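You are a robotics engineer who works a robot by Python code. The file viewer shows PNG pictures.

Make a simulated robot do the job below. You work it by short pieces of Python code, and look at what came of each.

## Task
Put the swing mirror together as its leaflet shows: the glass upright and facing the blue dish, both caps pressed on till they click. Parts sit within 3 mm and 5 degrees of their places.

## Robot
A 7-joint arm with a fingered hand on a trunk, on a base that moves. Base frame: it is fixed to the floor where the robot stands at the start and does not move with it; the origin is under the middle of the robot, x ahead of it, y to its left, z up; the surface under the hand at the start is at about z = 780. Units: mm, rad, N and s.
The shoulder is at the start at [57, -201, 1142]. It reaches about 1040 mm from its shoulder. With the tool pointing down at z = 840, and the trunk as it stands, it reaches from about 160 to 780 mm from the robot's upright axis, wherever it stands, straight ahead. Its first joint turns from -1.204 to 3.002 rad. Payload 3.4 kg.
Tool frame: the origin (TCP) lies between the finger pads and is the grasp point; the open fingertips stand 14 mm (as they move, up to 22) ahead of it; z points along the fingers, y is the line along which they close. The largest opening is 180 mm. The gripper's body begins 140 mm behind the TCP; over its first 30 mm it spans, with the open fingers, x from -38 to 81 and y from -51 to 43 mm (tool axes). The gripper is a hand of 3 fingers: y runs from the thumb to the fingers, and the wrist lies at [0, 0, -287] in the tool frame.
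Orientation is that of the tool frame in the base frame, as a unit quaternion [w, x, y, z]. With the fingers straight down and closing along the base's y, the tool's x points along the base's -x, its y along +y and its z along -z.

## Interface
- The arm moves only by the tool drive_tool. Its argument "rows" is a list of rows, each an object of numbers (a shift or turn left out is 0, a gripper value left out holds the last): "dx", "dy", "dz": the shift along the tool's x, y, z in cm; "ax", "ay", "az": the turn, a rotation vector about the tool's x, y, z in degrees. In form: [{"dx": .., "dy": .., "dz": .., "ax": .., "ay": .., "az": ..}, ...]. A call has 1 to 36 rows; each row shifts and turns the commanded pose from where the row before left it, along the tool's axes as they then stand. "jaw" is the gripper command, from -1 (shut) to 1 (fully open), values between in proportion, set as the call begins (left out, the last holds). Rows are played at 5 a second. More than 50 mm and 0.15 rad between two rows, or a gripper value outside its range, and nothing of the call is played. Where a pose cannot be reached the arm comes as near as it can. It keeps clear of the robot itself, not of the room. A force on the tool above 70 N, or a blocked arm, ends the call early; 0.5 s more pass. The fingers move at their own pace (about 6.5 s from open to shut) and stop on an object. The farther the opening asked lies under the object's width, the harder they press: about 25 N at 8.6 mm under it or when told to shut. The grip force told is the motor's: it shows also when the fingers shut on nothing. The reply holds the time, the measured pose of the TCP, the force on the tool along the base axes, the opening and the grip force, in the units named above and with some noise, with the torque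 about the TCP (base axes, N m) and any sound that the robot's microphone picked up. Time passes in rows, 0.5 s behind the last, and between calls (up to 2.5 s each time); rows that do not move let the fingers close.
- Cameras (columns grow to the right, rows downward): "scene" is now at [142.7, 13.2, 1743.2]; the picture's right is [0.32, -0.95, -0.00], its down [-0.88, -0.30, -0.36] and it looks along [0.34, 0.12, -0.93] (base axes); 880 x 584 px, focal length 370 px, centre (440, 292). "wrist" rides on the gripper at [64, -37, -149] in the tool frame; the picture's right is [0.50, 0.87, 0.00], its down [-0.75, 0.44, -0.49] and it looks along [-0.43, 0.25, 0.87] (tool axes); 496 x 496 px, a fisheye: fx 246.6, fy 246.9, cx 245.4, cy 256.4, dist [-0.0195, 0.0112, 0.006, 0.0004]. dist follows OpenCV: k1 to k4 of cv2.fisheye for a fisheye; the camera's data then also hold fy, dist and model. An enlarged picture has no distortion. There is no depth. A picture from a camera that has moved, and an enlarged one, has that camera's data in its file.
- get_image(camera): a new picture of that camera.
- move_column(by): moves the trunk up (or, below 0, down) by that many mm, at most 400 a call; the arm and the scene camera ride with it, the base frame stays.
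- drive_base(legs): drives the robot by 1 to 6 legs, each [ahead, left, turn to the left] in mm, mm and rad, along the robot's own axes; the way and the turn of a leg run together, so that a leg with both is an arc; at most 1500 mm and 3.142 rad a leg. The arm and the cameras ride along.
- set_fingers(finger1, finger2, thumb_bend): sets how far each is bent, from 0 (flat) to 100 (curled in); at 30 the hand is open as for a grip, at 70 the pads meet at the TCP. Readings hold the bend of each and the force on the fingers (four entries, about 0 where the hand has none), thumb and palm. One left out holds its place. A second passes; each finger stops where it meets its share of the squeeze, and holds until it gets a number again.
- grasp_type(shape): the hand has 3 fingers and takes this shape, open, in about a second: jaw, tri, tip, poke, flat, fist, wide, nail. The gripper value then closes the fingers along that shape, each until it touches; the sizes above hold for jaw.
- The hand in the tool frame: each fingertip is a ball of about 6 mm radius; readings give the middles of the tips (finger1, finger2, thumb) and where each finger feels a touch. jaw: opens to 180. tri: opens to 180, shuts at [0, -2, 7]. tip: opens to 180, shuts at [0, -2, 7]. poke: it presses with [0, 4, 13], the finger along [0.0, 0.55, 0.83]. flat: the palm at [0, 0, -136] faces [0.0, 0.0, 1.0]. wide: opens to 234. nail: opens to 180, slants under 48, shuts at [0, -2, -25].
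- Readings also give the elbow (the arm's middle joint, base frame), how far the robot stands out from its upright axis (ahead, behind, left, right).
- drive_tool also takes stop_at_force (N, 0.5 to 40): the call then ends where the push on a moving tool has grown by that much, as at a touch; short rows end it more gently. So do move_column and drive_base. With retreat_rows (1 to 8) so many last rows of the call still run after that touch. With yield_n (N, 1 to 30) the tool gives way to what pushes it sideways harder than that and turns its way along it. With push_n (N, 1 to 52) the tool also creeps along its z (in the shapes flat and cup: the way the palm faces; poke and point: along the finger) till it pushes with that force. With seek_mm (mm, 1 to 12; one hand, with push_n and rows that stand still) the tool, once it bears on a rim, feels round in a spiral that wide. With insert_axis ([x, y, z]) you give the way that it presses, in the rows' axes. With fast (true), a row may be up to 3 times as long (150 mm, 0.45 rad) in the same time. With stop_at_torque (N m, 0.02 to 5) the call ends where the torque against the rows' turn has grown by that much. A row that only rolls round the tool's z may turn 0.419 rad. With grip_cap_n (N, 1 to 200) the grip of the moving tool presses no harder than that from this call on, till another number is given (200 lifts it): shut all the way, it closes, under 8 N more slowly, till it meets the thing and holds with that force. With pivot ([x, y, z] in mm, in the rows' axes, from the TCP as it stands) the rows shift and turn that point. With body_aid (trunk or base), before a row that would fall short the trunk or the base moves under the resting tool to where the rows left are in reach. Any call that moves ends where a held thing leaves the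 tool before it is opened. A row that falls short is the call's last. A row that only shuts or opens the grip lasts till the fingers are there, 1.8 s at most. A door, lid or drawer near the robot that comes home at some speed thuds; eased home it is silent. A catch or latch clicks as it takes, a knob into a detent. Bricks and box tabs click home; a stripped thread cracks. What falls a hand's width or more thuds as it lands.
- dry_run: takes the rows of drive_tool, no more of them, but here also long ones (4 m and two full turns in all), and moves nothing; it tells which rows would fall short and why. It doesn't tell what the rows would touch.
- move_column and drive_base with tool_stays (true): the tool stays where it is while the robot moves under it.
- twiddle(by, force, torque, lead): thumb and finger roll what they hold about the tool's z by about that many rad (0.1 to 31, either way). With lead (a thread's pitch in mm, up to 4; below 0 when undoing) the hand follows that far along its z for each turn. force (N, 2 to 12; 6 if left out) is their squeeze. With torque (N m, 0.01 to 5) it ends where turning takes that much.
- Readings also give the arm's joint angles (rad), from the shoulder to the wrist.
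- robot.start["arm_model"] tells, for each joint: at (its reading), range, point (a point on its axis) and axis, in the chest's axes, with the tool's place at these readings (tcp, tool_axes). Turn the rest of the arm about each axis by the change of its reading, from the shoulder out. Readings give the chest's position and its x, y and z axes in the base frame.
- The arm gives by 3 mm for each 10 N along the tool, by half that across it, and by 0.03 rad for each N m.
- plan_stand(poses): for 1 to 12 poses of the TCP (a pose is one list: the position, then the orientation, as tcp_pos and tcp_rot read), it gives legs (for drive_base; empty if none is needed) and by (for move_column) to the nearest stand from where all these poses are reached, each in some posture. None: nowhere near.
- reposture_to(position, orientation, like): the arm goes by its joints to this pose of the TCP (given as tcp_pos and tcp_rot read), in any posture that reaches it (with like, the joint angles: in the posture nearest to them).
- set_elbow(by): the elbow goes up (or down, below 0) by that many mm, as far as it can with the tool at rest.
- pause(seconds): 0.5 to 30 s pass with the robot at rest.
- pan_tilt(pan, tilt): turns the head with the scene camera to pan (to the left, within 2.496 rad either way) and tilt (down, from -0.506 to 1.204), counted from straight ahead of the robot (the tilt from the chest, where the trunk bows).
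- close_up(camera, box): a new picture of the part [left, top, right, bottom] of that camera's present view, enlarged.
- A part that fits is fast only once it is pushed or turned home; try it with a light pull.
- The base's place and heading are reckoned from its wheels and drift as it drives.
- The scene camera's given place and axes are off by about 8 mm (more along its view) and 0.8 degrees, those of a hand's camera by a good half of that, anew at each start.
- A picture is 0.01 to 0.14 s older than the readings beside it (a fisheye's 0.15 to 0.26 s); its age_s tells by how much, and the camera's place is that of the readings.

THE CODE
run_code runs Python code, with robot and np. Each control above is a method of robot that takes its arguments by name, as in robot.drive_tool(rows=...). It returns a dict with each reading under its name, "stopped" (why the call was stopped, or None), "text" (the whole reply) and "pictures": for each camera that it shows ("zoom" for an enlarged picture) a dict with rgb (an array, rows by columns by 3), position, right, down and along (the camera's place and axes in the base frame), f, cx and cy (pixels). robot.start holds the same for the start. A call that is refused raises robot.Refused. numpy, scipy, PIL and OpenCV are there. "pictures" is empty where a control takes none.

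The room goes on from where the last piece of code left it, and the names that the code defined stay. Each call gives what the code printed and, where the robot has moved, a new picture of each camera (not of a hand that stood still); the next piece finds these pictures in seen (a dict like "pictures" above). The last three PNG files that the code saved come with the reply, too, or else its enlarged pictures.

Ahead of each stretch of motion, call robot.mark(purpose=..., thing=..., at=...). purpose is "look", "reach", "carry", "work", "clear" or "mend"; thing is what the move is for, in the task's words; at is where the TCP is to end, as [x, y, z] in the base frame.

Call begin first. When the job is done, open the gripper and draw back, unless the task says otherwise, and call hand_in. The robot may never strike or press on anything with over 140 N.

Request:
begin()

```text
The code runs in /workdir/runs/start0.
time_s: 0.0
tcp_pos: [517.3, -87.3, 1008.0]
tcp_rot: [-0.001, 0.001, 1.0, 0.001]
wrist_force: [0.8, 0.4, -0.3]
ft_torque: [-0.02, -0.01, -0.02]
finger_gap: 180.1
gripper_force: 0.1
shape: jaw
bend: [30.0, 30.0, 30.0]
finger forces: [0.0, 0.1, 0.0, 0.1, 0.0, 0.0]
fingertips: [[81.9, 47.8, 7.1], [-83.0, 47.8, 6.2], [-0.2, -96.3, 7.4]]
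joint angles: [1.665, 0.571, -1.114, 1.67, -1.555, 2.012, 2.667]
elbow: [396.8, -384.9, 1146.2]
trunk travel left (down, up): [-250.0, 292.0]
robot x, y, heading: [-0.4, 2.4, -0.001]
stands out: [630.0, 255.0, 236.0, 472.0]
chest position: [41.3, -4.3, 1143.0]
chest axes: [[0.9919, 0.0004, -0.1272], [0.0, 1.0, 0.0035], [0.1272, -0.0035, 0.9919]]
head pan, tilt: [0.33, 1.201]
at 0 s; pictures: scene, wrist
```

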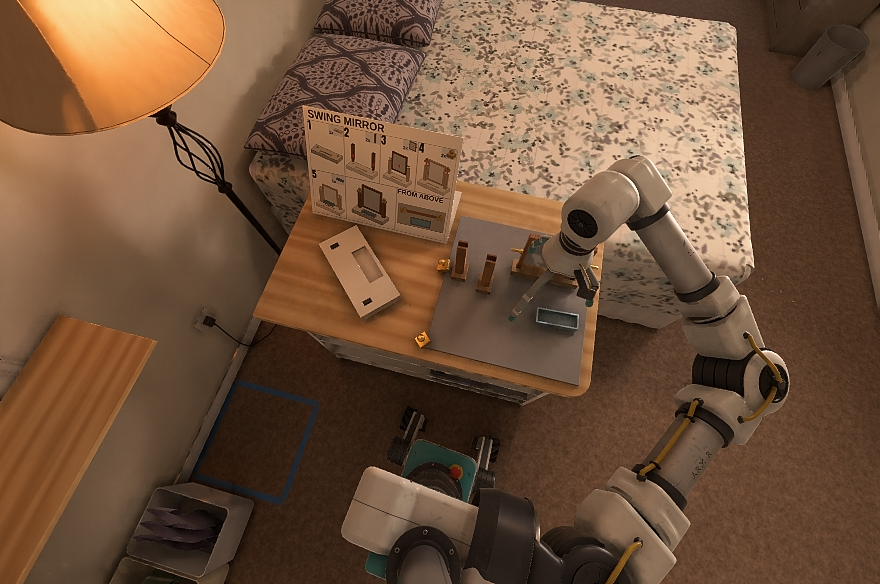

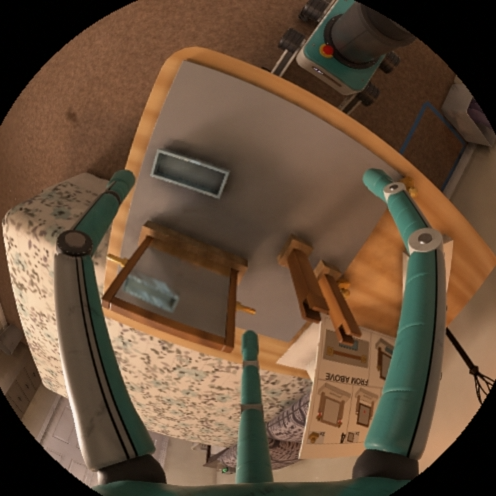

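```python
from PIL import Image
import json
def sv(p,name):
    Image.fromarray(np.asarray(p['rgb']).astype(np.uint8)).save(name)
print(robot.start.keys())
print(robot.start['arm_model'])
r=robot.close_up(camera='scene',box=[295,95,475,250]); 
print(r['text']); print({k:v for k,v in r['pictures']['zoom'].items() if k!='rgb'}, r['pictures']['zoom']['rgb'].shape)
sv(r['pictures']['zoom'],'leaf.png')
r=robot.close_up(camera='scene',box=[305,210,465,360]); zb=r['pictures']['zoom']; sv(zb,'base.png')
r=robot.close_up(camera='scene',box=[425,210,605,350]); zp=r['pictures']['zoom']; sv(zp,'parts.png')
for k,p in robot.start['pictures'].items(): print(k,{a:b for a,b in p.items() if a!='rgb'})
```

```text
dict_keys(['stopped', 'text', 'time_s', 'tcp_pos', 'tcp_rot', 'wrist_force', 'ft_torque', 'finger_gap', 'gripper_force', 'shape', 'bend', 'finger forces', 'fingertips', 'joint angles', 'elbow', 'trunk travel left (down, up)', 'robot x, y, heading', 'stands out', 'chest position', 'chest axes', 'head pan, tilt', 'pictures', 'arm_model'])
{'at': [1.66452, 0.57072, -1.11422, 1.67028, -1.55579, 2.01254, 2.66721], 'range': [[-1.15192, 2.96706], [-0.40143, 2.56563], [-2.56563, 2.56563], [0.03491, 2.51327], [-2.86234, 2.86234], [-2.00713, 2.00713], [-3.00197, 3.00197]], 'point': [[15.3, -122.0, 0.6], [15.3, -196.9, 0.9], [111.9, -259.3, 10.6], [351.6, -380.5, 48.8], [420.0, -303.7, 106.7], [447.2, -78.5, 213.0], [454.3, -78.8, 158.5]], 'axis': [[-0.0004, -1.0, 0.0035], [0.0976, -0.0035, -0.9952], [0.8373, -0.5403, 0.0841], [-0.3248, -0.3679, 0.8713], [0.3544, 0.8068, 0.4728], [-0.8816, 0.4568, -0.1187], [0.1302, -0.0062, -0.9915]], 'slides': [False, False, False, False, False, False, False], 'tcp': [484.6, -80.3, -71.7], 'tool_axes': [[-0.9915, 0.0001, -0.1302], [0.0009, 1.0, -0.0061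], [0.1302, -0.0062, -0.9915]]}
3.77 times; it has an f, cx and cy of its own
{'position': array([ 142.7,   13.2, 1743.2]), 'right': array([ 0.3245, -0.9459, -0.0046]), 'down': array([-0.883 , -0.3012, -0.3599]), 'along': array([ 0.339 ,  0.1209, -0.933 ]), 'f': 1393.6, 'cx': 647.2, 'cy': 742.2, 'age_s': 0.025} (584, 880, 3)
scene {'position': array([ 142.7,   13.2, 1743.2]), 'right': array([ 0.3245, -0.9459, -0.0046]), 'down': array([-0.883 , -0.3012, -0.3599]), 'along': array([ 0.339 ,  0.1209, -0.933 ]), 'f': 369.9, 'cx': 440.0, 'cy': 292.0, 'age_s': 0.025}
wrist {'position': array([ 453. , -124.1, 1155.5]), 'right': array([-0.501 ,  0.8655,  0.0014]), 'down': array([0.7541, 0.4357, 0.4914]), 'along': array([ 0.4247,  0.2473, -0.8709]), 'f': 246.6, 'cx': 245.4, 'cy': 256.4, 'fy': 246.9, 'dist': array([-0.0195,  0.0112,  0.006 ,  0.0004]), 'model': 'fisheye', 'age_s': 0.182}
at 0 s; pictures: leaf.png, base.png, parts.png
```

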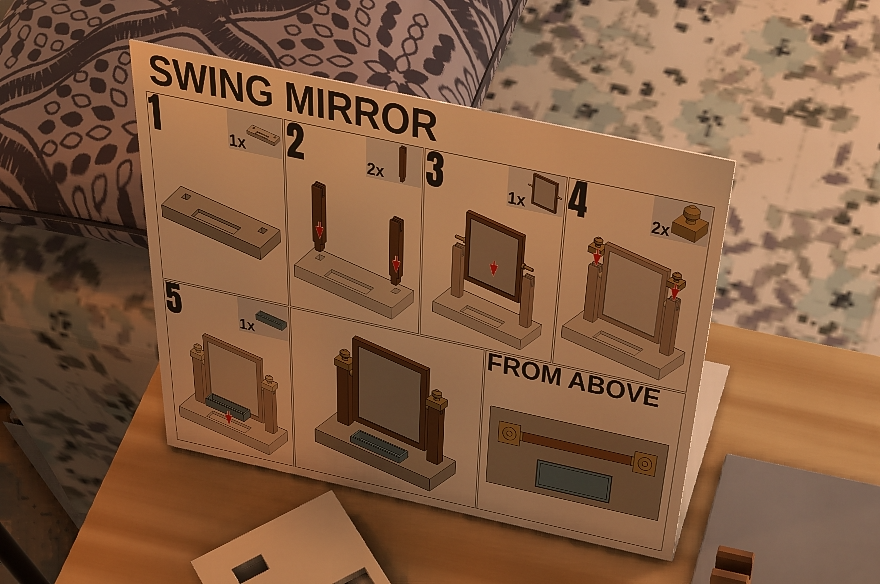

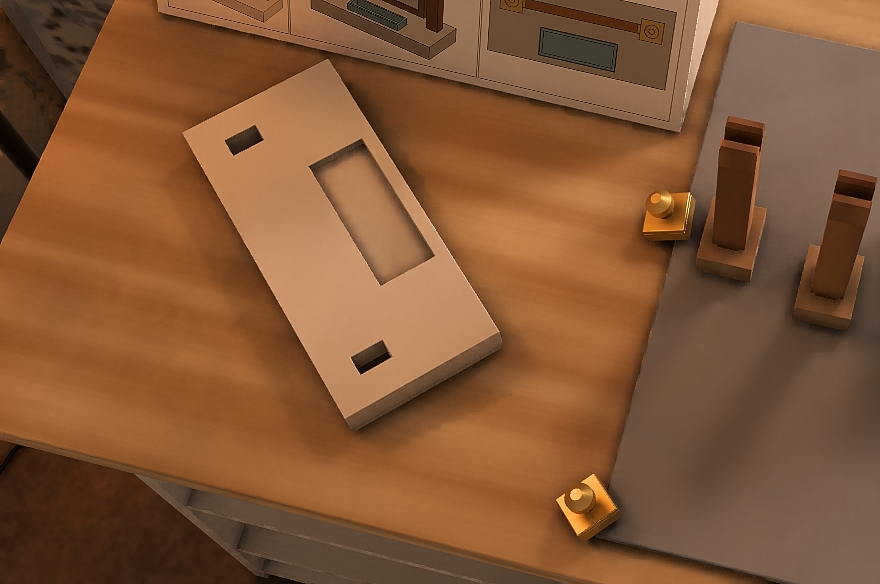

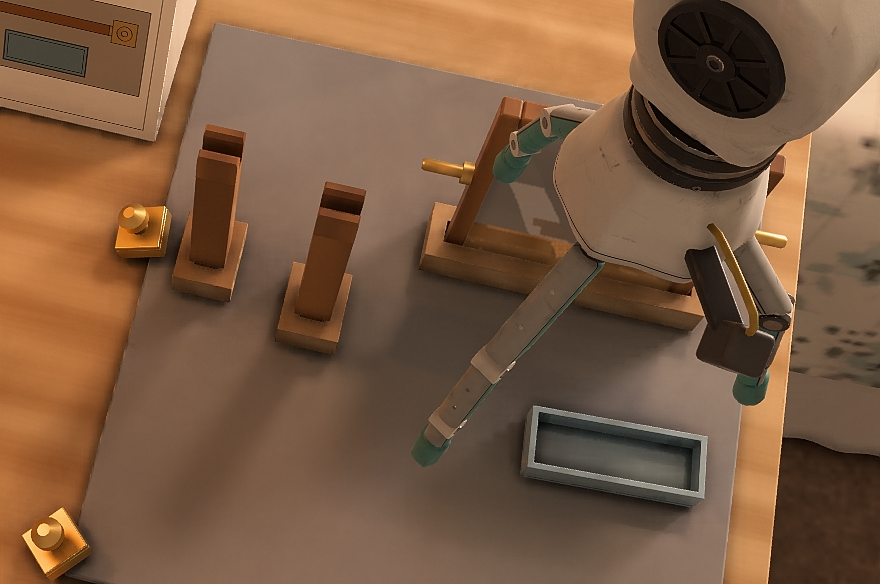

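```python
r=robot.close_up(camera='scene',box=[340,120,425,190]); sv(r['pictures']['zoom'],'l1.png');print(r['text'])
r=robot.close_up(camera='scene',box=[385,135,470,200]); sv(r['pictures']['zoom'],'l2.png')
r=robot.close_up(camera='scene',box=[345,175,455,240]); sv(r['pictures']['zoom'],'l3.png')
```

```text
8.34 times; it has an f, cx and cy of its own
at 0 s; pictures: l1.png, l2.png, l3.png
```

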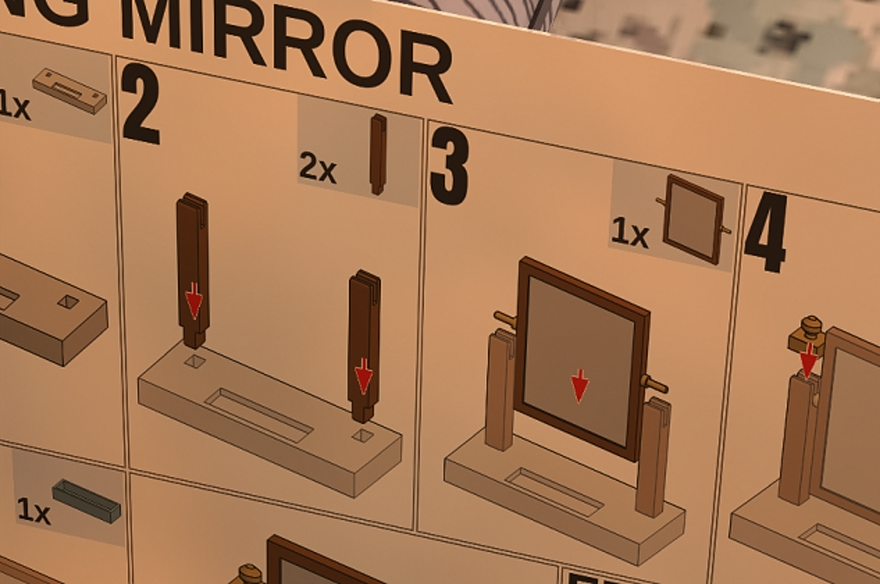

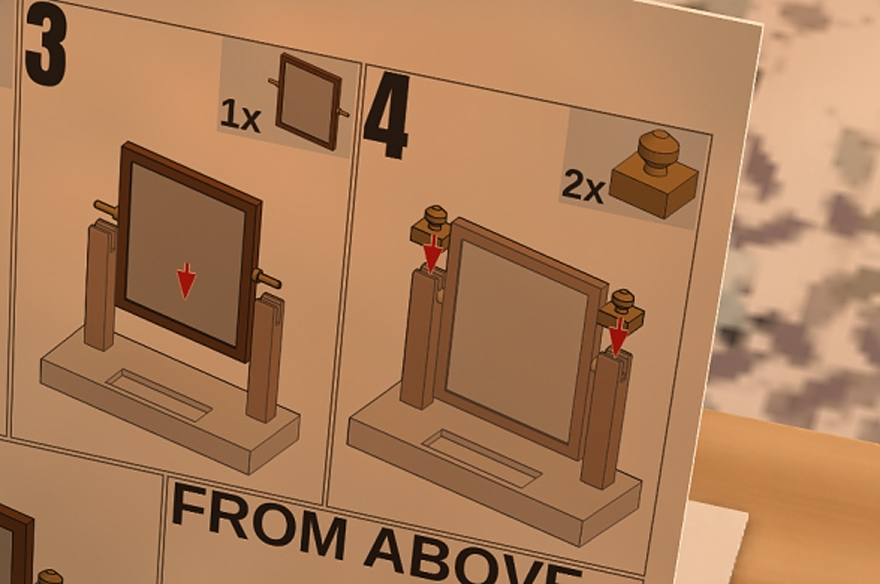

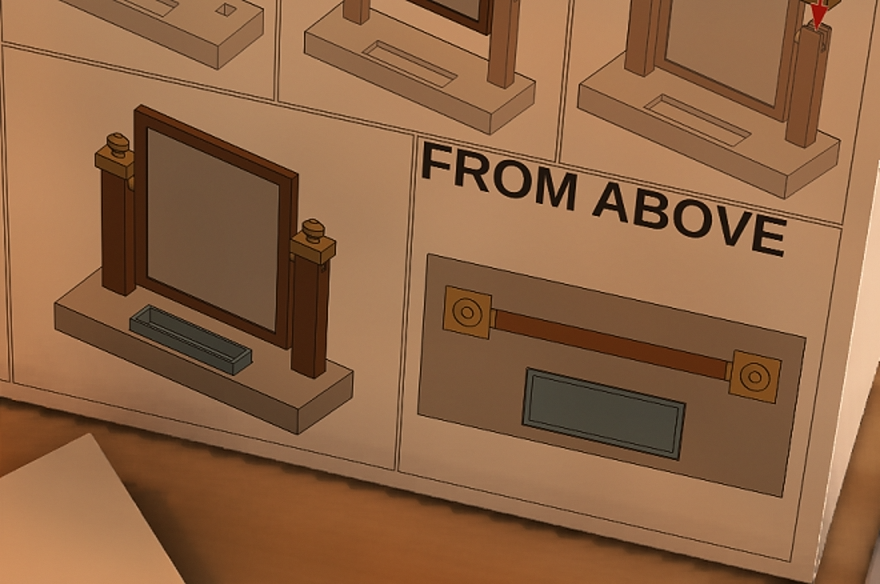

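```python
r=robot.close_up(camera='scene',box=[425,232,515,302]); z_posts=r['pictures']['zoom']; sv(z_posts,'p1.png');print(r['text'])
r=robot.close_up(camera='wrist',box=[260,220,390,350]); w_posts=r['pictures']['zoom']; sv(w_posts,'p2.png');print(r['text'],{k:v for k,v in w_posts.items() if k!='rgb'})
r=robot.close_up(camera='wrist',box=[90,190,270,370]); w_mir=r['pictures']['zoom']; sv(w_mir,'p3.png');print(r['text'],{k:v for k,v in w_mir.items() if k!='rgb'})
```

```text
8.34 times; it has an f, cx and cy of its own
3.09 times; it has an f, cx and cy of its own {'position': array([ 453. , -124.1, 1155.5]), 'right': array([-0.501 ,  0.8655,  0.0014]), 'down': array([0.7541, 0.4357, 0.4914]), 'along': array([ 0.4247,  0.2473, -0.8709]), 'f': 761.0, 'cx': -45.4, 'cy': 137.4, 'age_s': 0.182}
2.20 times; it has an f, cx and cy of its own {'position': array([ 453. , -124.1, 1155.5]), 'right': array([-0.501 ,  0.8655,  0.0014]), 'down': array([0.7541, 0.4357, 0.4914]), 'along': array([ 0.4247,  0.2473, -0.8709]), 'f': 541.7, 'cx': 437.1, 'cy': 175.8, 'age_s': 0.182}
at 0 s; pictures: p1.png, p2.png, p3.png
```

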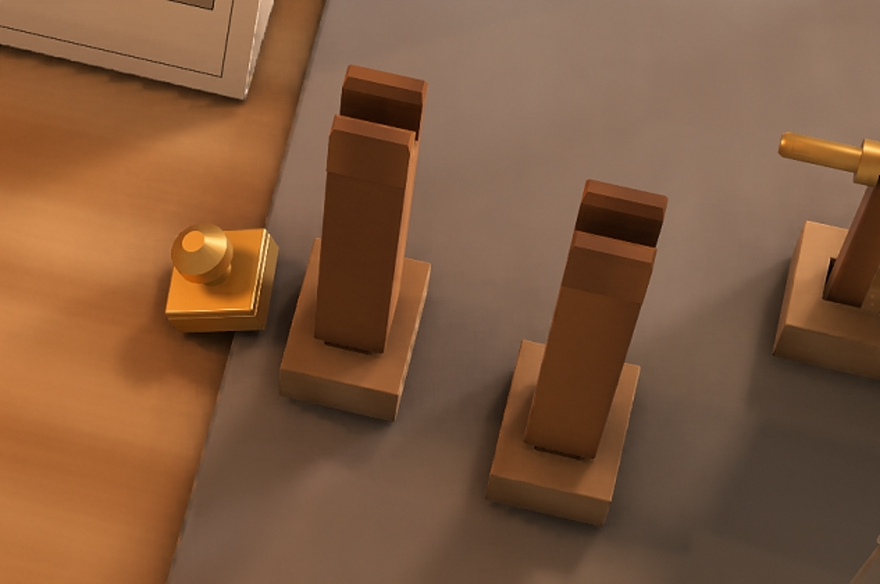

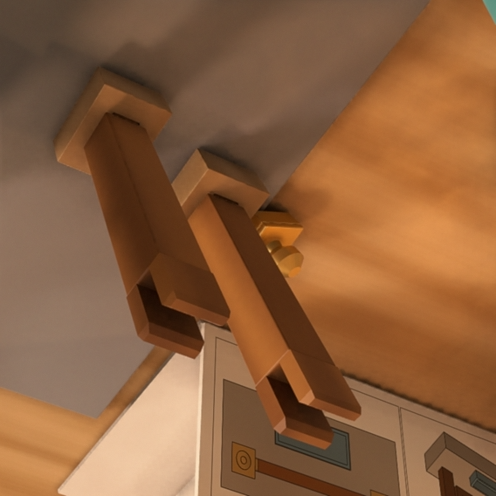

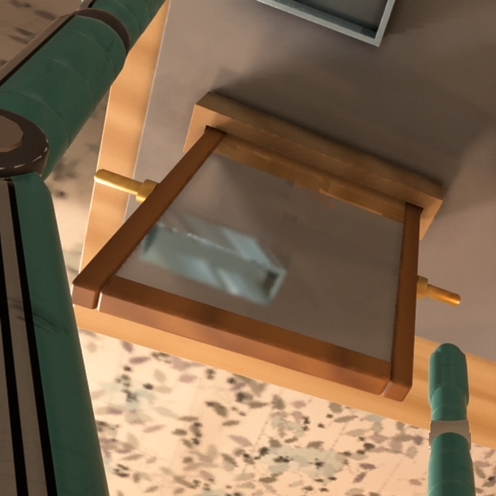

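```python
import cv2
from scipy.spatial.transform import Rotation as Rot
from scipy.optimize import least_squares
np.set_printoptions(precision=2,suppress=True,linewidth=160)
def q2R(q): return Rot.from_quat([q[1],q[2],q[3],q[0]]).as_matrix()
def R2q(R):
    q=Rot.from_matrix(R).as_quat(); return [float(q[3]),float(q[0]),float(q[1]),float(q[2])]
def camR(p):
    M=np.array([p['right'],p['down'],p['along']],float).T
    U,S,Vt=np.linalg.svd(M); return U@Vt
def lray(p,uv):
    u,v=uv
    if p.get('model')=='fisheye':
        x=(u-p['cx'])/p['f']; y=(v-p['cy'])/p['fy']; td=np.hypot(x,y); t=td; k=p['dist']
        for _ in range(20): t=td/(1+k[0]*t**2+k[1]*t**4+k[2]*t**6+k[3]*t**8)
        d=np.array([np.sin(t)*x/max(td,1e-9),np.sin(t)*y/max(td,1e-9),np.cos(t)])
    else:
        d=np.array([(u-p['cx'])/p['f'],(v-p['cy'])/p['f'],1.0])
    return d/np.linalg.norm(d)
def ray(p,uv): return np.array(p['position'],float),camR(p)@lray(p,uv)
def hit(p,uv,z):
    o,d=ray(p,uv); return o+d*(z-o[2])/d[2]
def tri(obs):
    A=np.zeros((3,3));b=np.zeros(3);rs=[ray(p,uv) for p,uv in obs]
    for o,d in rs:
        M=np.eye(3)-np.outer(d,d);A+=M;b+=M@o
    X=np.linalg.solve(A,b)
    return X,[float(np.linalg.norm(np.cross(X-o,d))) for o,d in rs]
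def proj(p,X):
    c=camR(p).T@(np.array(X,float)-p['position'])
    if p.get('model')=='fisheye':
        r=np.hypot(c[0],c[1]);t=np.arctan2(r,c[2]);k=p['dist'];td=t*(1+k[0]*t**2+k[1]*t**4+k[2]*t**6+k[3]*t**8)
        return np.array([p['cx']+p['f']*td*c[0]/r,p['cy']+p['fy']*td*c[1]/r])
    return np.array([p['cx']+p['f']*c[0]/c[2],p['cy']+p['f']*c[1]/c[2]])
def cu(cam,box,name=None):
    r=robot.close_up(camera=cam,box=[float(b) for b in box]); p=r['pictures']['zoom']
    if name: sv(p,name)
    return p
S0=robot.start['pictures']['scene'];W0=robot.start['pictures']['wrist']
print('post holders corner', tri([(z_posts,(487,498)),(w_posts,(171,113))]), tri([(z_posts,(604,526)),(w_posts,(101,68))]))
print('post tops', tri([(z_posts,(585,180)),(w_posts,(195,358))]), tri([(z_posts,(667,196)),(w_posts,(146,343))]))
print('post2 tops', tri([(z_posts,(348,65)),(w_posts,(326,448))]), tri([(z_posts,(427,81)),(w_posts,(282,438))]))
for uv in [(182,132),(329,59),(501,332),(346,419)]: print(hit(zb,uv,805))
for uv in [(354,431),(501,348)]: print(hit(zb,uv,780))
b1=cu('scene',[305,218,395,278],'b1.png'); b2=cu('scene',[330,266,420,326],'b2.png'); d1=cu('scene',[500,282,590,342],'d1.png')
```

```text
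post holders corner (array([528.82,  46.75, 825.25]), [19.99380078380566, 19.993800783805813]) (array([532.99,   8.89, 813.44]), [16.97686735462146, 16.97686735462117])
post tops (array([563.57,  38.51, 969.1 ]), [11.513546367815238, 11.513546367815366]) (array([561.71,  15.04, 976.54]), [11.097427628337373, 11.097427628337659])
post2 tops (array([579.39, 113.76, 963.74]), [11.015796438077366, 11.015796438077334]) (array([579.  ,  89.84, 969.18]), [11.262135851504697, 11.262135851504944])
[511.22 511.78 805.  ]
[603.07 434.03 805.  ]
[440.24 232.57 805.  ]
[347.08 309.67 805.  ]
[346.29 308.82 780.  ]
[436.81 234.03 780.  ]
at 0 s; pictures: b1.png, b2.png, d1.png
```

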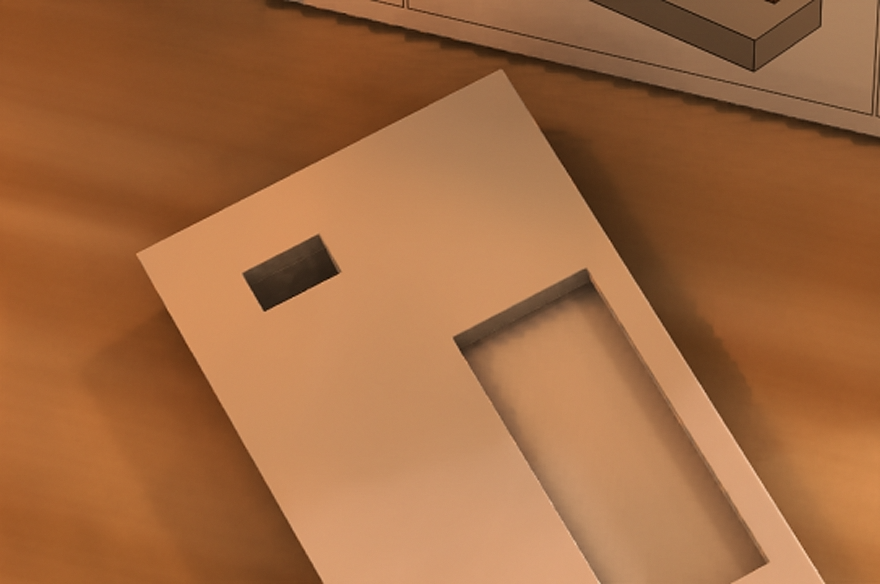

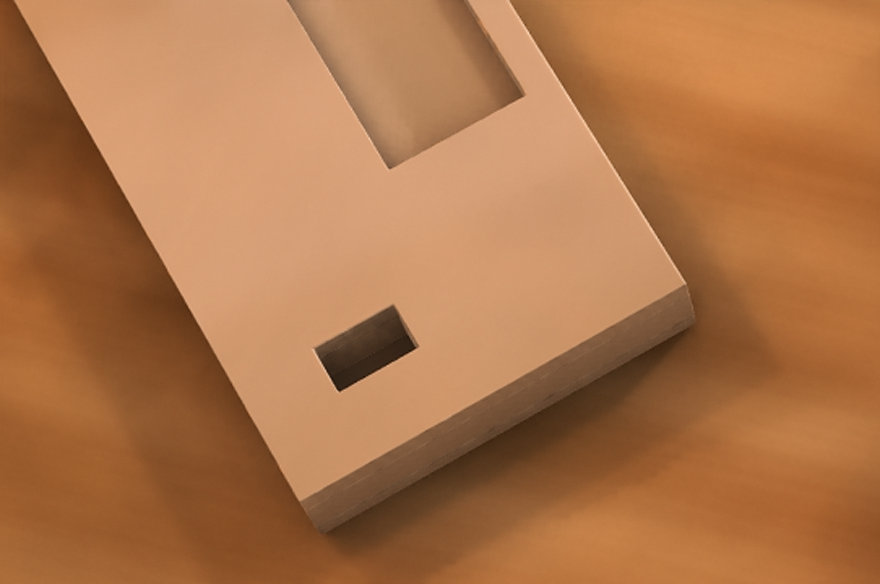

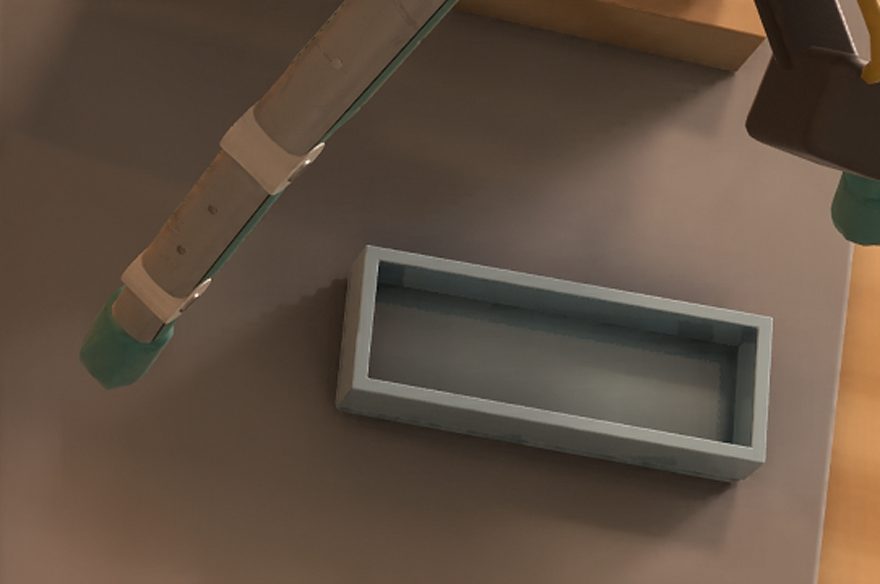

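```python
st=robot.start
R0=q2R(st['tcp_rot']);P0=np.array(st['tcp_pos'])
for t in st['fingertips']:
    X=P0+R0@np.array(t); print(X,proj(S0,X),proj(d1,X),proj(zp,X),proj(W0,X))
print(R0.T@(W0['position']-P0), R0.T@camR(W0))
w_dish=cu('wrist',[135,120,245,230],'wd.png')
w_mat=cu('wrist',[140,40,420,240],'wm.png')
Image.fromarray(W0['rgb']).resize((1240,1240),Image.LANCZOS).save('w0.png')
for uv in [(487,498),(604,526)]: print(hit(z_posts,uv,780))
for uv in [(171,113),(101,68),(55,150)]: print(hit(w_posts,uv,780))
```

```text
[ 435.48  -39.32 1001.16] [509.78 303.47] [ 97.12 208.89] [418.15 389.92] [365.64 179.82]
[ 600.38  -39.65 1001.73] [528.87 238.58] [ 282.94 -422.57] [497.79 119.3 ] [244.34 335.59]
[ 517.29 -183.59 1000.41] [584.54 290.06] [824.76  78.4 ] [730. 334.] [122.76 177.89]
[  64.52  -36.63 -147.44] [[ 0.5  -0.75 -0.43]
 [ 0.86  0.44  0.25]
 [ 0.   -0.49  0.87]]
[525.69  44.17 780.  ]
[528.7    4.36 780.  ]
[562.33  79.02 780.  ]
[559.46  29.32 780.  ]
[614.54  36.39 780.  ]
at 0 s; pictures: wd.png, wm.png, w0.png
```

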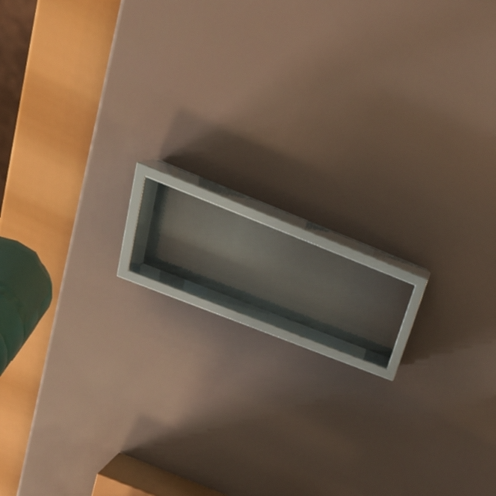

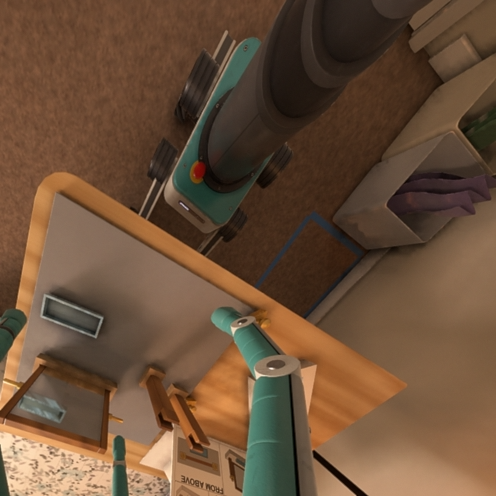

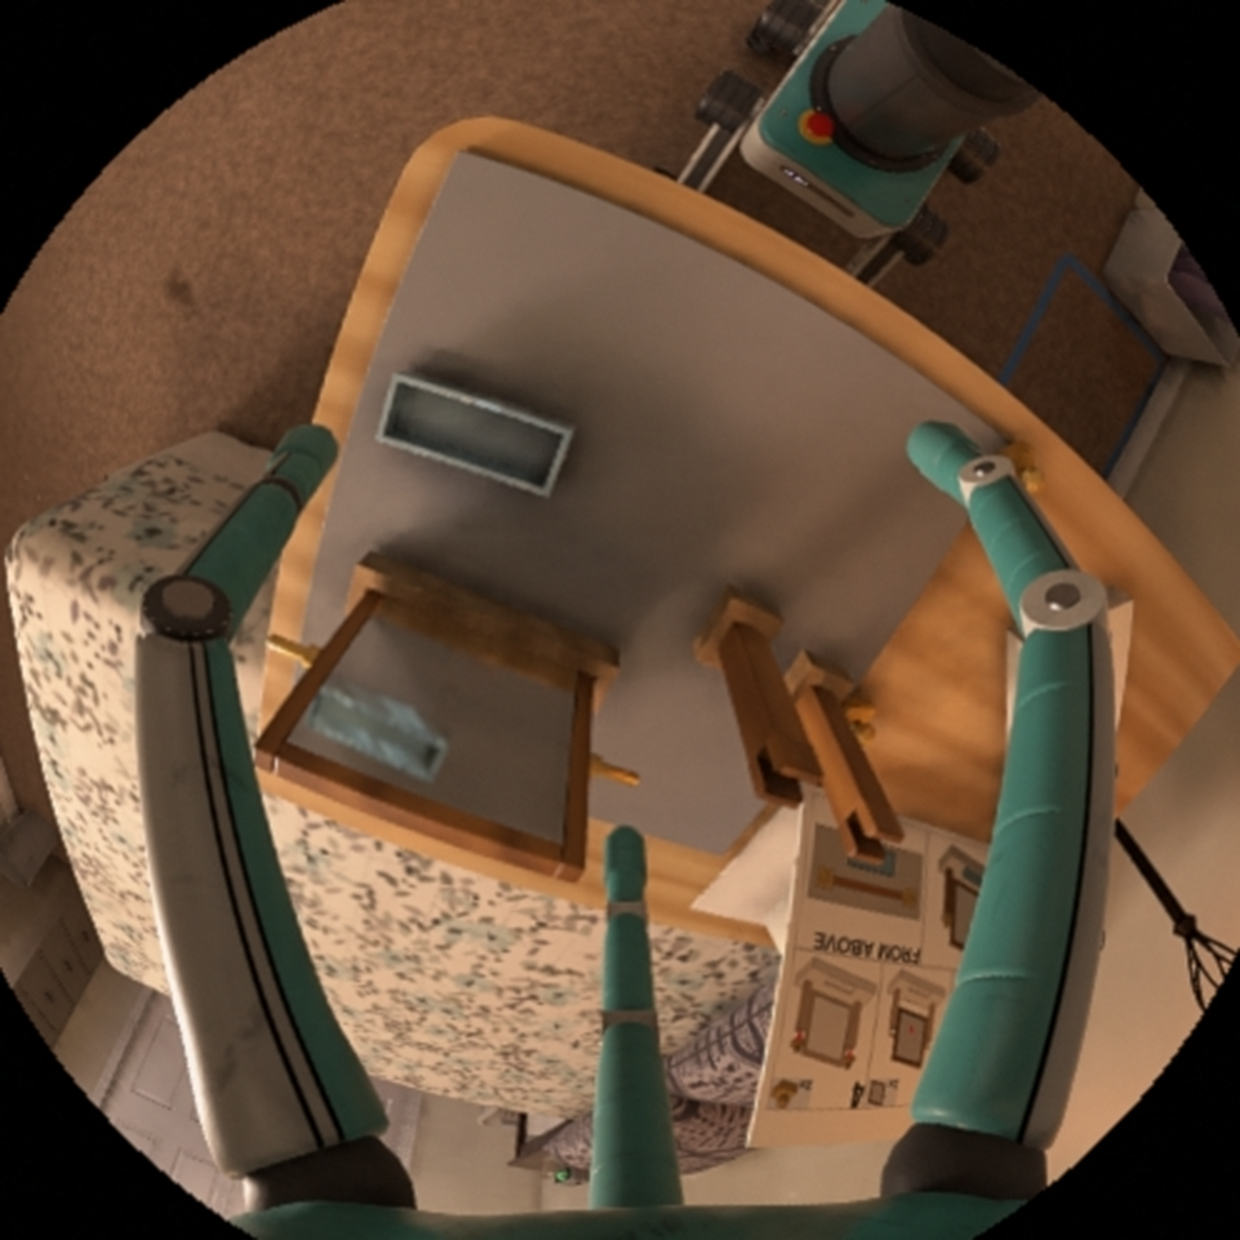

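```python
def around(cam,uv,w,h=None):
    W,H=(880,584) if cam=='scene' else (496,496)
    if h is None: h=w*H/W
    l=min(max(uv[0]-w/2,0),W-w); t=min(max(uv[1]-h/2,0),H-h)
    return cu(cam,[l,t,l+w,t+h])
def tile(ps,name,n=2):
    ims=[np.asarray(p['rgb'] if isinstance(p,dict) else p).astype(np.uint8) for p in ps]
    h=max(i.shape[0] for i in ims);w=max(i.shape[1] for i in ims)
    if w==496: w=h=500
    out=np.zeros((h*((len(ims)+n-1)//n),w*n,3),np.uint8)
    for k,i in enumerate(ims): out[(k//n)*h:(k//n)*h+i.shape[0],(k%n)*w:(k%n)*w+i.shape[1]]=i
    Image.fromarray(out).save(name)
wf=[around('wrist',uv,70) for uv in [(378,188),(250,350),(118,190),(188,65)]]
tile(wf,'wf.png')
for p,t in zip(wf,st['fingertips']): print(proj(p,P0+R0@np.array(t)),p['f'],p['position'])
s_m=around('scene',(575,365),100); sv(s_m,'sm.png')
s_mir=cu('scene',[505,225,610,310],'smir.png')
for i in range(4):
    r=robot.get_image(camera='wrist'); print(r.keys(), r['pictures']['wrist']['position'], r.get('tcp_pos'))
```

```text
[141.64 239.1 ] 1077.2 [ 453.  -124.1 1155.5]
[210.3  131.78] 1456.3 [ 453.  -124.1 1155.5]
[304.52 210.1 ] 1115.5 [ 453.  -124.1 1155.5]
dict_keys(['stopped', 'text', 'taken', 'pictures']) [ 453.  -124.1 1155.5] None
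dict_keys(['stopped', 'text', 'taken', 'pictures']) [ 453.  -124.1 1155.5] None
dict_keys(['stopped', 'text', 'taken', 'pictures']) [ 453.  -124.1 1155.5] None
dict_keys(['stopped', 'text', 'taken', 'pictures']) [ 453.  -124.1 1155.5] None
at 0 s; pictures: wf.png, sm.png, smir.png
```

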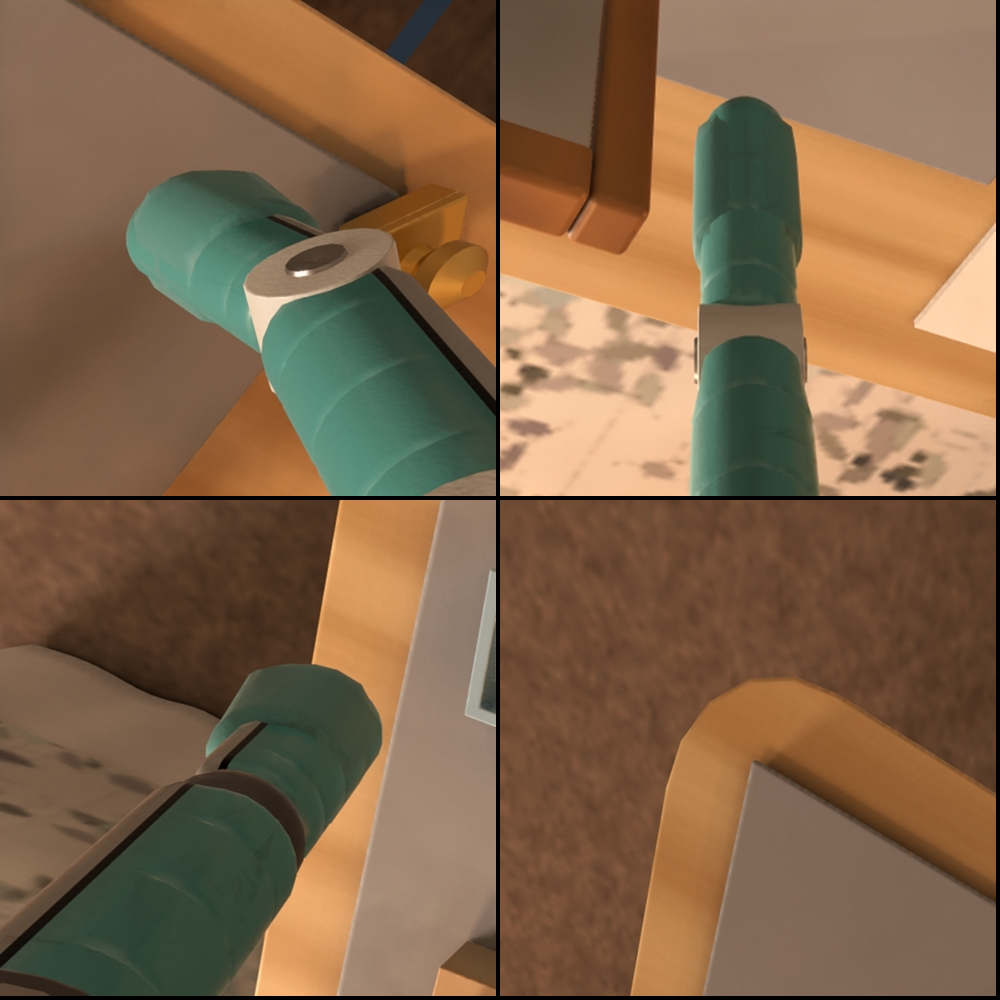

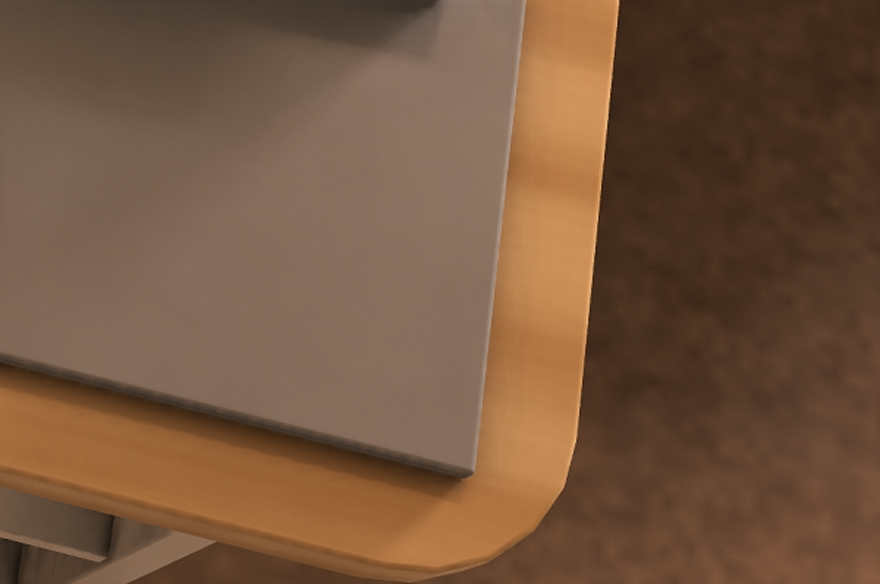

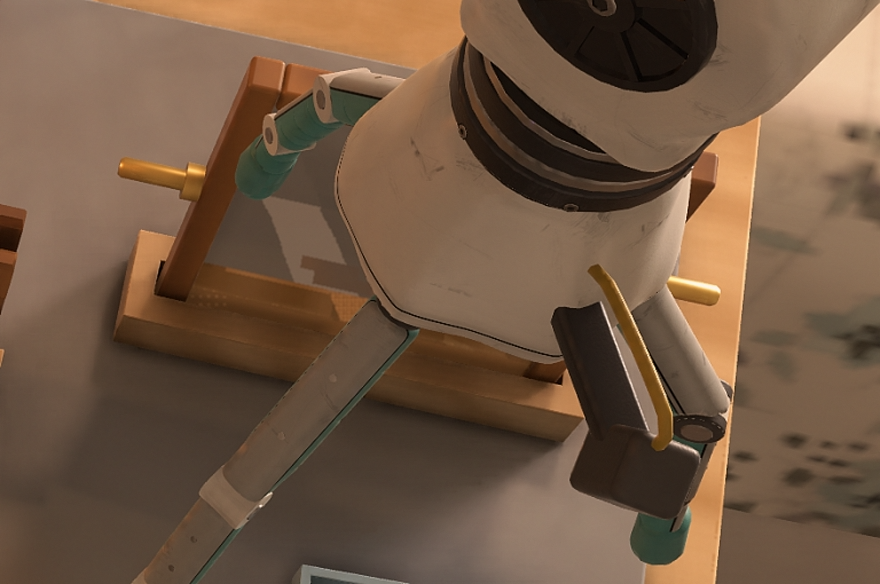

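```python
OBS=[]   # (cam, view, pic, name, uv, sigma_px)
def add(cam,view,p,d,s=1.5):
    for n,uv in d.items(): OBS.append((cam,view,p,n,uv,s))
FIX={}
for i,t in enumerate(st['fingertips']): FIX['v0t%d'%i]=P0+R0@np.array(t)
add('w',0,wf[0],{'v0t0':(170,238)},8);add('w',0,wf[1],{'v0t1':(245,141)},8);add('w',0,wf[2],{'v0t2':(335,218)},10)
add('s',0,d1,{'v0t0':(115,360)},8);add('s',0,s_mir,{'v0t1':(258,180),'v0t2':(660,545)},8)
add('s',0,d1,{'d11':(368,245),'d10':(773,317),'d00':(765,462),'d01':(353,389)})
add('w',0,w_dish,{'d00':(137,162),'d01':(427,279),'d11':(393,380),'d10':(117,276)})
add('s',0,s_m,{'mat00':(475,472)});add('w',0,wf[3],{'mat00':(253,262)})
add('s',0,zp,{'mat11':(216,23)});add('w',0,w_posts,{'mat11':(97,417)})
add('s',0,z_posts,{'hA01':(487,498),'hA00':(604,526),'hB00':(393,421),'hB01':(279,392),'A11':(586,180),'A10':(667,196),'B11':(348,65),'B10':(427,81)},2)
add('w',0,w_posts,{'hA01':(171,113),'hA00':(101,68),'hB00':(199,148),'hB01':(266,186),'A11':(195,358),'A10':(146,343),'B11':(326,448),'B10':(282,438)},2)
add('s',0,s_mir,{'pinL':(120,168),'pinR':(718,295),'hM01':(113,339),'hM00':(563,441)},3)
add('w',0,w_mir,{'pinL':(460,300),'pinR':(97,176),'hM01':(441,186),'hM00':(210,91)},2)
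add('s',0,b2,{'b00':(301,500)});add('w',0,w_mat,{'b00':(317,365)},1.0)
add('s',0,S0,{'tab':(253,316)},1);add('w',0,w_mat,{'tab':(407,385)},1.0)
STAND={0:0}
CAL={'s':np.zeros(6),'w':np.zeros(6)}
def corr(p,e):
    R=camR(p); q=dict(p); q['position']=np.array(p['position'])+R@e[:3]; R=R@Rot.from_rotvec(e[3:]).as_matrix()
    q['right'],q['down'],q['along']=R[:,0],R[:,1],R[:,2]; return q
def ba0():
    names=sorted({o[3] for o in OBS if o[3] not in FIX})
    X0=[tri([(o[2],o[4]) for o in OBS if o[3]==n])[0] for n in names]
    def f(x):
        E={'s':x[:6],'w':x[6:12]};Pt=dict(zip(names,x[12:].reshape(-1,3)));Pt.update(FIX)
        r=[(proj(corr(o[2],E[o[0]]),Pt[o[3]])-o[4])/o[5] for o in OBS]
        r+=[x[:3]/np.array([7,7,12]),x[3:6]/0.014,x[6:9]/4,x[9:12]/0.008]
        r+=[[(Pt[n][2]-780)/2 for n in ['mat00','mat11','hA01','hA00','hB00','hB01','hM01','hM00']]]
        return np.concatenate(r)
    s=least_squares(f,np.r_[np.zeros(12),np.ravel(X0)],x_scale='jac')
    return s,dict(zip(names,s.x[12:].reshape(-1,3)))
s,PT=ba0()
print(s.cost,s.x[:3],np.degrees(s.x[3:6]),s.x[6:9],np.degrees(s.x[9:12]))
for n in PT: print(n,PT[n])
print([(o[0],o[3],s.fun[2*i:2*i+2].round(1).tolist()) for i,o in enumerate(OBS) if np.abs(s.fun[2*i:2*i+2]).max()>1])
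CAL['s']=s.x[:6];CAL['w']=s.x[6:12]
Sc=corr(S0,CAL['s'])
print('dresser foot',[hit(Sc,uv,0) for uv in [(308,356),(522,404)]],'wheels',[hit(Sc,uv,50) for uv in [(410,408),(492,437)]],'bin',hit(Sc,(252,500),350),'lamp',hit(Sc,(280,255),500))
print('leaflet',[hit(Sc,uv,778) for uv in [(313,214),(446,243)]])
```

```text
52.56426486659491 [-5.61 -9.72 -4.59] [ 1.33 -0.16 -0.43] [-2.93 -0.29  1.31] [ 0.16 -0.47  0.13]
A10 [596.99  34.36 946.93]
A11 [596.78  58.5  942.55]
B10 [611.13 112.66 946.58]
B11 [610.46 137.24 942.62]
b00 [376.3  333.91 797.9 ]
d00 [ 535.46 -228.13  803.14]
d01 [ 520.35 -117.83  798.39]
d10 [ 576.77 -221.52  804.86]
d11 [ 562.32 -111.48  799.95]
hA00 [561.84  22.49 780.48]
hA01 [558.77  64.24 784.45]
hB00 [575.91 101.67 778.76]
hB01 [571.95 142.87 783.99]
hM00 [ 659.44 -202.65  779.97]
hM01 [644.23 -15.27 779.41]
mat00 [ 398.   -265.33  778.72]
mat11 [789.19 180.26 777.3 ]
pinL [660.44   6.15 885.45]
pinR [ 682.61 -221.13  885.9 ]
tab [287.81 635.15 760.98]
[('w', 'v0t0', [1.1, 0.0]), ('s', 'v0t0', [1.7, -2.3]), ('s', 'v0t1', [0.9, 1.1]), ('s', 'v0t2', [-1.7, -0.0]), ('s', 'mat11', [0.6, 1.2]), ('w', 'mat11', [0.4, 1.6]), ('s', 'hA01', [-1.4, -3.0]), ('s', 'hB01', [-1.0, -1.3]), ('w', 'hA01', [-1.4, -5.6]), ('w', 'hB01', [-1.2, -2.9])]
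dresser foot [array([305.7 , 754.72,   0.  ]), array([ 430.47, -266.69,    0.  ])] wheels [array([242.44, 202.39,  50.  ]), array([ 247.95, -171.74,   50.  ])] bin [-222.89  561.19  350.  ] lamp [575.45 826.1  500.  ]
leaflet [array([642.9 , 620.19, 778.  ]), array([681.8 , 194.28, 778.  ])]
at 0 s; pictures: none, as the robot has not moved
```

```python
OBS[:]=[o for o in OBS if o[3] not in('hA01','hB01')]
def ba0():
    names=sorted({o[3] for o in OBS if o[3] not in FIX})
    X0=[tri([(o[2],o[4]) for o in OBS if o[3]==n])[0] for n in names]
    def f(x):
        E={'s':x[:6],'w':x[6:12]};Pt=dict(zip(names,x[12:].reshape(-1,3)));Pt.update(FIX)
        r=[(proj(corr(o[2],E[o[0]]),Pt[o[3]])-o[4])/o[5] for o in OBS]
        r+=[x[:3]/np.array([7,7,12]),x[3:6]/0.014,x[6:9]/4,x[9:12]/0.008]
        r+=[[(Pt[n][2]-780)/2 for n in ['mat00','mat11','hA00','hB00','hM01','hM00']]]
        r+=[[(Pt[a][2]-Pt[b][2])/0.7 for a,b in [('d00','d01'),('d10','d11'),('d00','d10'),('pinL','pinR'),('mat00','mat11')]]]
        return np.concatenate(r)
    s=least_squares(f,np.r_[np.zeros(12),np.ravel(X0)],x_scale='jac')
    return s,dict(zip(names,s.x[12:].reshape(-1,3)))
s,PT=ba0()
print(s.cost,s.x[:3],np.degrees(s.x[3:6]),s.x[6:9],np.degrees(s.x[9:12]))
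print({n:PT[n].round(1).tolist() for n in PT})
CAL['s']=s.x[:6];CAL['w']=s.x[6:12]
for p,uvs in [(b1,[(137,255),(501,69),(243,273),(320,234),(341,272),(264,312),(453,337),(587,267)]),(b2,[(301,500),(686,284),(314,348),(394,304),(418,347),(338,392),(389,170),(525,96)])]:
    print([hit(corr(p,CAL['s']),uv,803).round(1).tolist() for uv in uvs])
print('caps',[hit(corr(zb,CAL['s']),uv,812) for uv in [(657,198),(578,495)]])
AM=st['arm_model']
def fk(q):
    T=np.eye(3);t=np.zeros(3);pts=[]
    for i in range(7):
        a=np.array(AM['axis'][i]);a/=np.linalg.norm(a);c=np.array(AM['point'][i]);pts.append(T@c+t)
        Ri=Rot.from_rotvec(a*(q[i]-AM['at'][i])).as_matrix()
        t=t+T@(c-Ri@c);T=T@Ri
    return T@np.array(AM['tcp'])+t,T@np.array(AM['tool_axes']).T,pts
CH0=np.array(st['chest position']);CR0=np.array(st['chest axes']).T
p,R,_=fk(AM['at']);print(CH0+CR0@p,CR0@R)
RD=np.diag([-1.,1,-1])
def Rz(d): return Rot.from_euler('z',d,degrees=True).as_matrix()
def Rdown(yaw): return Rz(yaw)@RD
lim=np.array(AM['range'])
def ik(P,R,ch,cr,q0):
    def f(q):
        p,Rr,_=fk(q); 
        m=np.minimum(q-lim[:,0],lim[:,1]-q)
        return np.r_[(ch+cr@p-P),300*Rot.from_matrix((cr@Rr).T@R).as_rotvec(),np.exp(-m*4)*0.5]
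    s=least_squares(f,np.clip(q0,lim[:,0]+.01,lim[:,1]-.01),bounds=(lim[:,0],lim[:,1]),max_nfev=60)
    return s.x,np.linalg.norm(s.fun[:6]),np.minimum(s.x-lim[:,0],lim[:,1]-s.x)
poses=[([585,45,925],95),([425,335,975],56),([555,495,985],56),([672,-107,945],-85+120),([672,-107,1020],35),([490,415,1040],176),([360,185,805],90),([549,-170,795],90),([535,380,815],56)]
print(robot.plan_stand(poses=[list(map(float,P))+R2q(Rdown(y)) for P,y in poses]))
```

```text
11.336881517809946 [ -1.21 -12.45   1.39] [ 1.18 -0.32 -0.33] [-3.51 -0.69  0.99] [ 0.02 -0.26  0.26]
{'A10': [595.2, 33.1, 949.6], 'A11': [595.0, 57.0, 945.5], 'B10': [609.1, 110.5, 949.8], 'B11': [608.4, 134.8, 946.0], 'b00': [376.4, 329.8, 803.6], 'd00': [535.6, -227.5, 801.7], 'd01': [519.2, -117.1, 801.7], 'd10': [577.5, -221.3, 801.8], 'd11': [561.3, -110.9, 801.8], 'hA00': [561.2, 22.2, 781.8], 'hB00': [575.0, 100.7, 780.6], 'hM00': [658.5, -201.7, 780.0], 'hM01': [643.4, -15.2, 779.9], 'mat00': [398.2, -263.8, 779.8], 'mat11': [786.7, 179.0, 779.8], 'pinL': [657.4, 5.2, 889.4], 'pinR': [678.9, -219.2, 889.4], 'tab': [289.3, 627.6, 769.0]}
[[542.0, 537.2, 803.0], [637.4, 460.7, 803.0], [546.9, 504.4, 803.0], [566.6, 488.3, 803.0], [556.8, 476.8, 803.0], [537.0, 492.7, 803.0], [547.8, 435.9, 803.0], [582.5, 407.8, 803.0]]
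[[376.5, 330.0, 803.0], [471.2, 253.3, 803.0], [418.8, 344.8, 803.0], [438.4, 328.9, 803.0], [428.7, 317.4, 803.0], [409.0, 333.2, 803.0], [475.9, 346.7, 803.0], [510.2, 318.9, 803.0]]
caps [array([603.  , 181.57, 812.  ]), array([376.12, 157.95, 812.  ])]
[ 512.85  -84.16 1009.96] [[-1.  0.  0.]
 [ 0.  1. -0.]
 [-0. -0. -1.]]
{'stopped': None, 'text': 'legs: [[75.0, 300.0, 0.0]]\nby: 0.0', 'legs': [[75.0, 300.0, 0.0]], 'by': 0.0, 'pictures': {}}
at 0 s; pictures: scene, wrist
```

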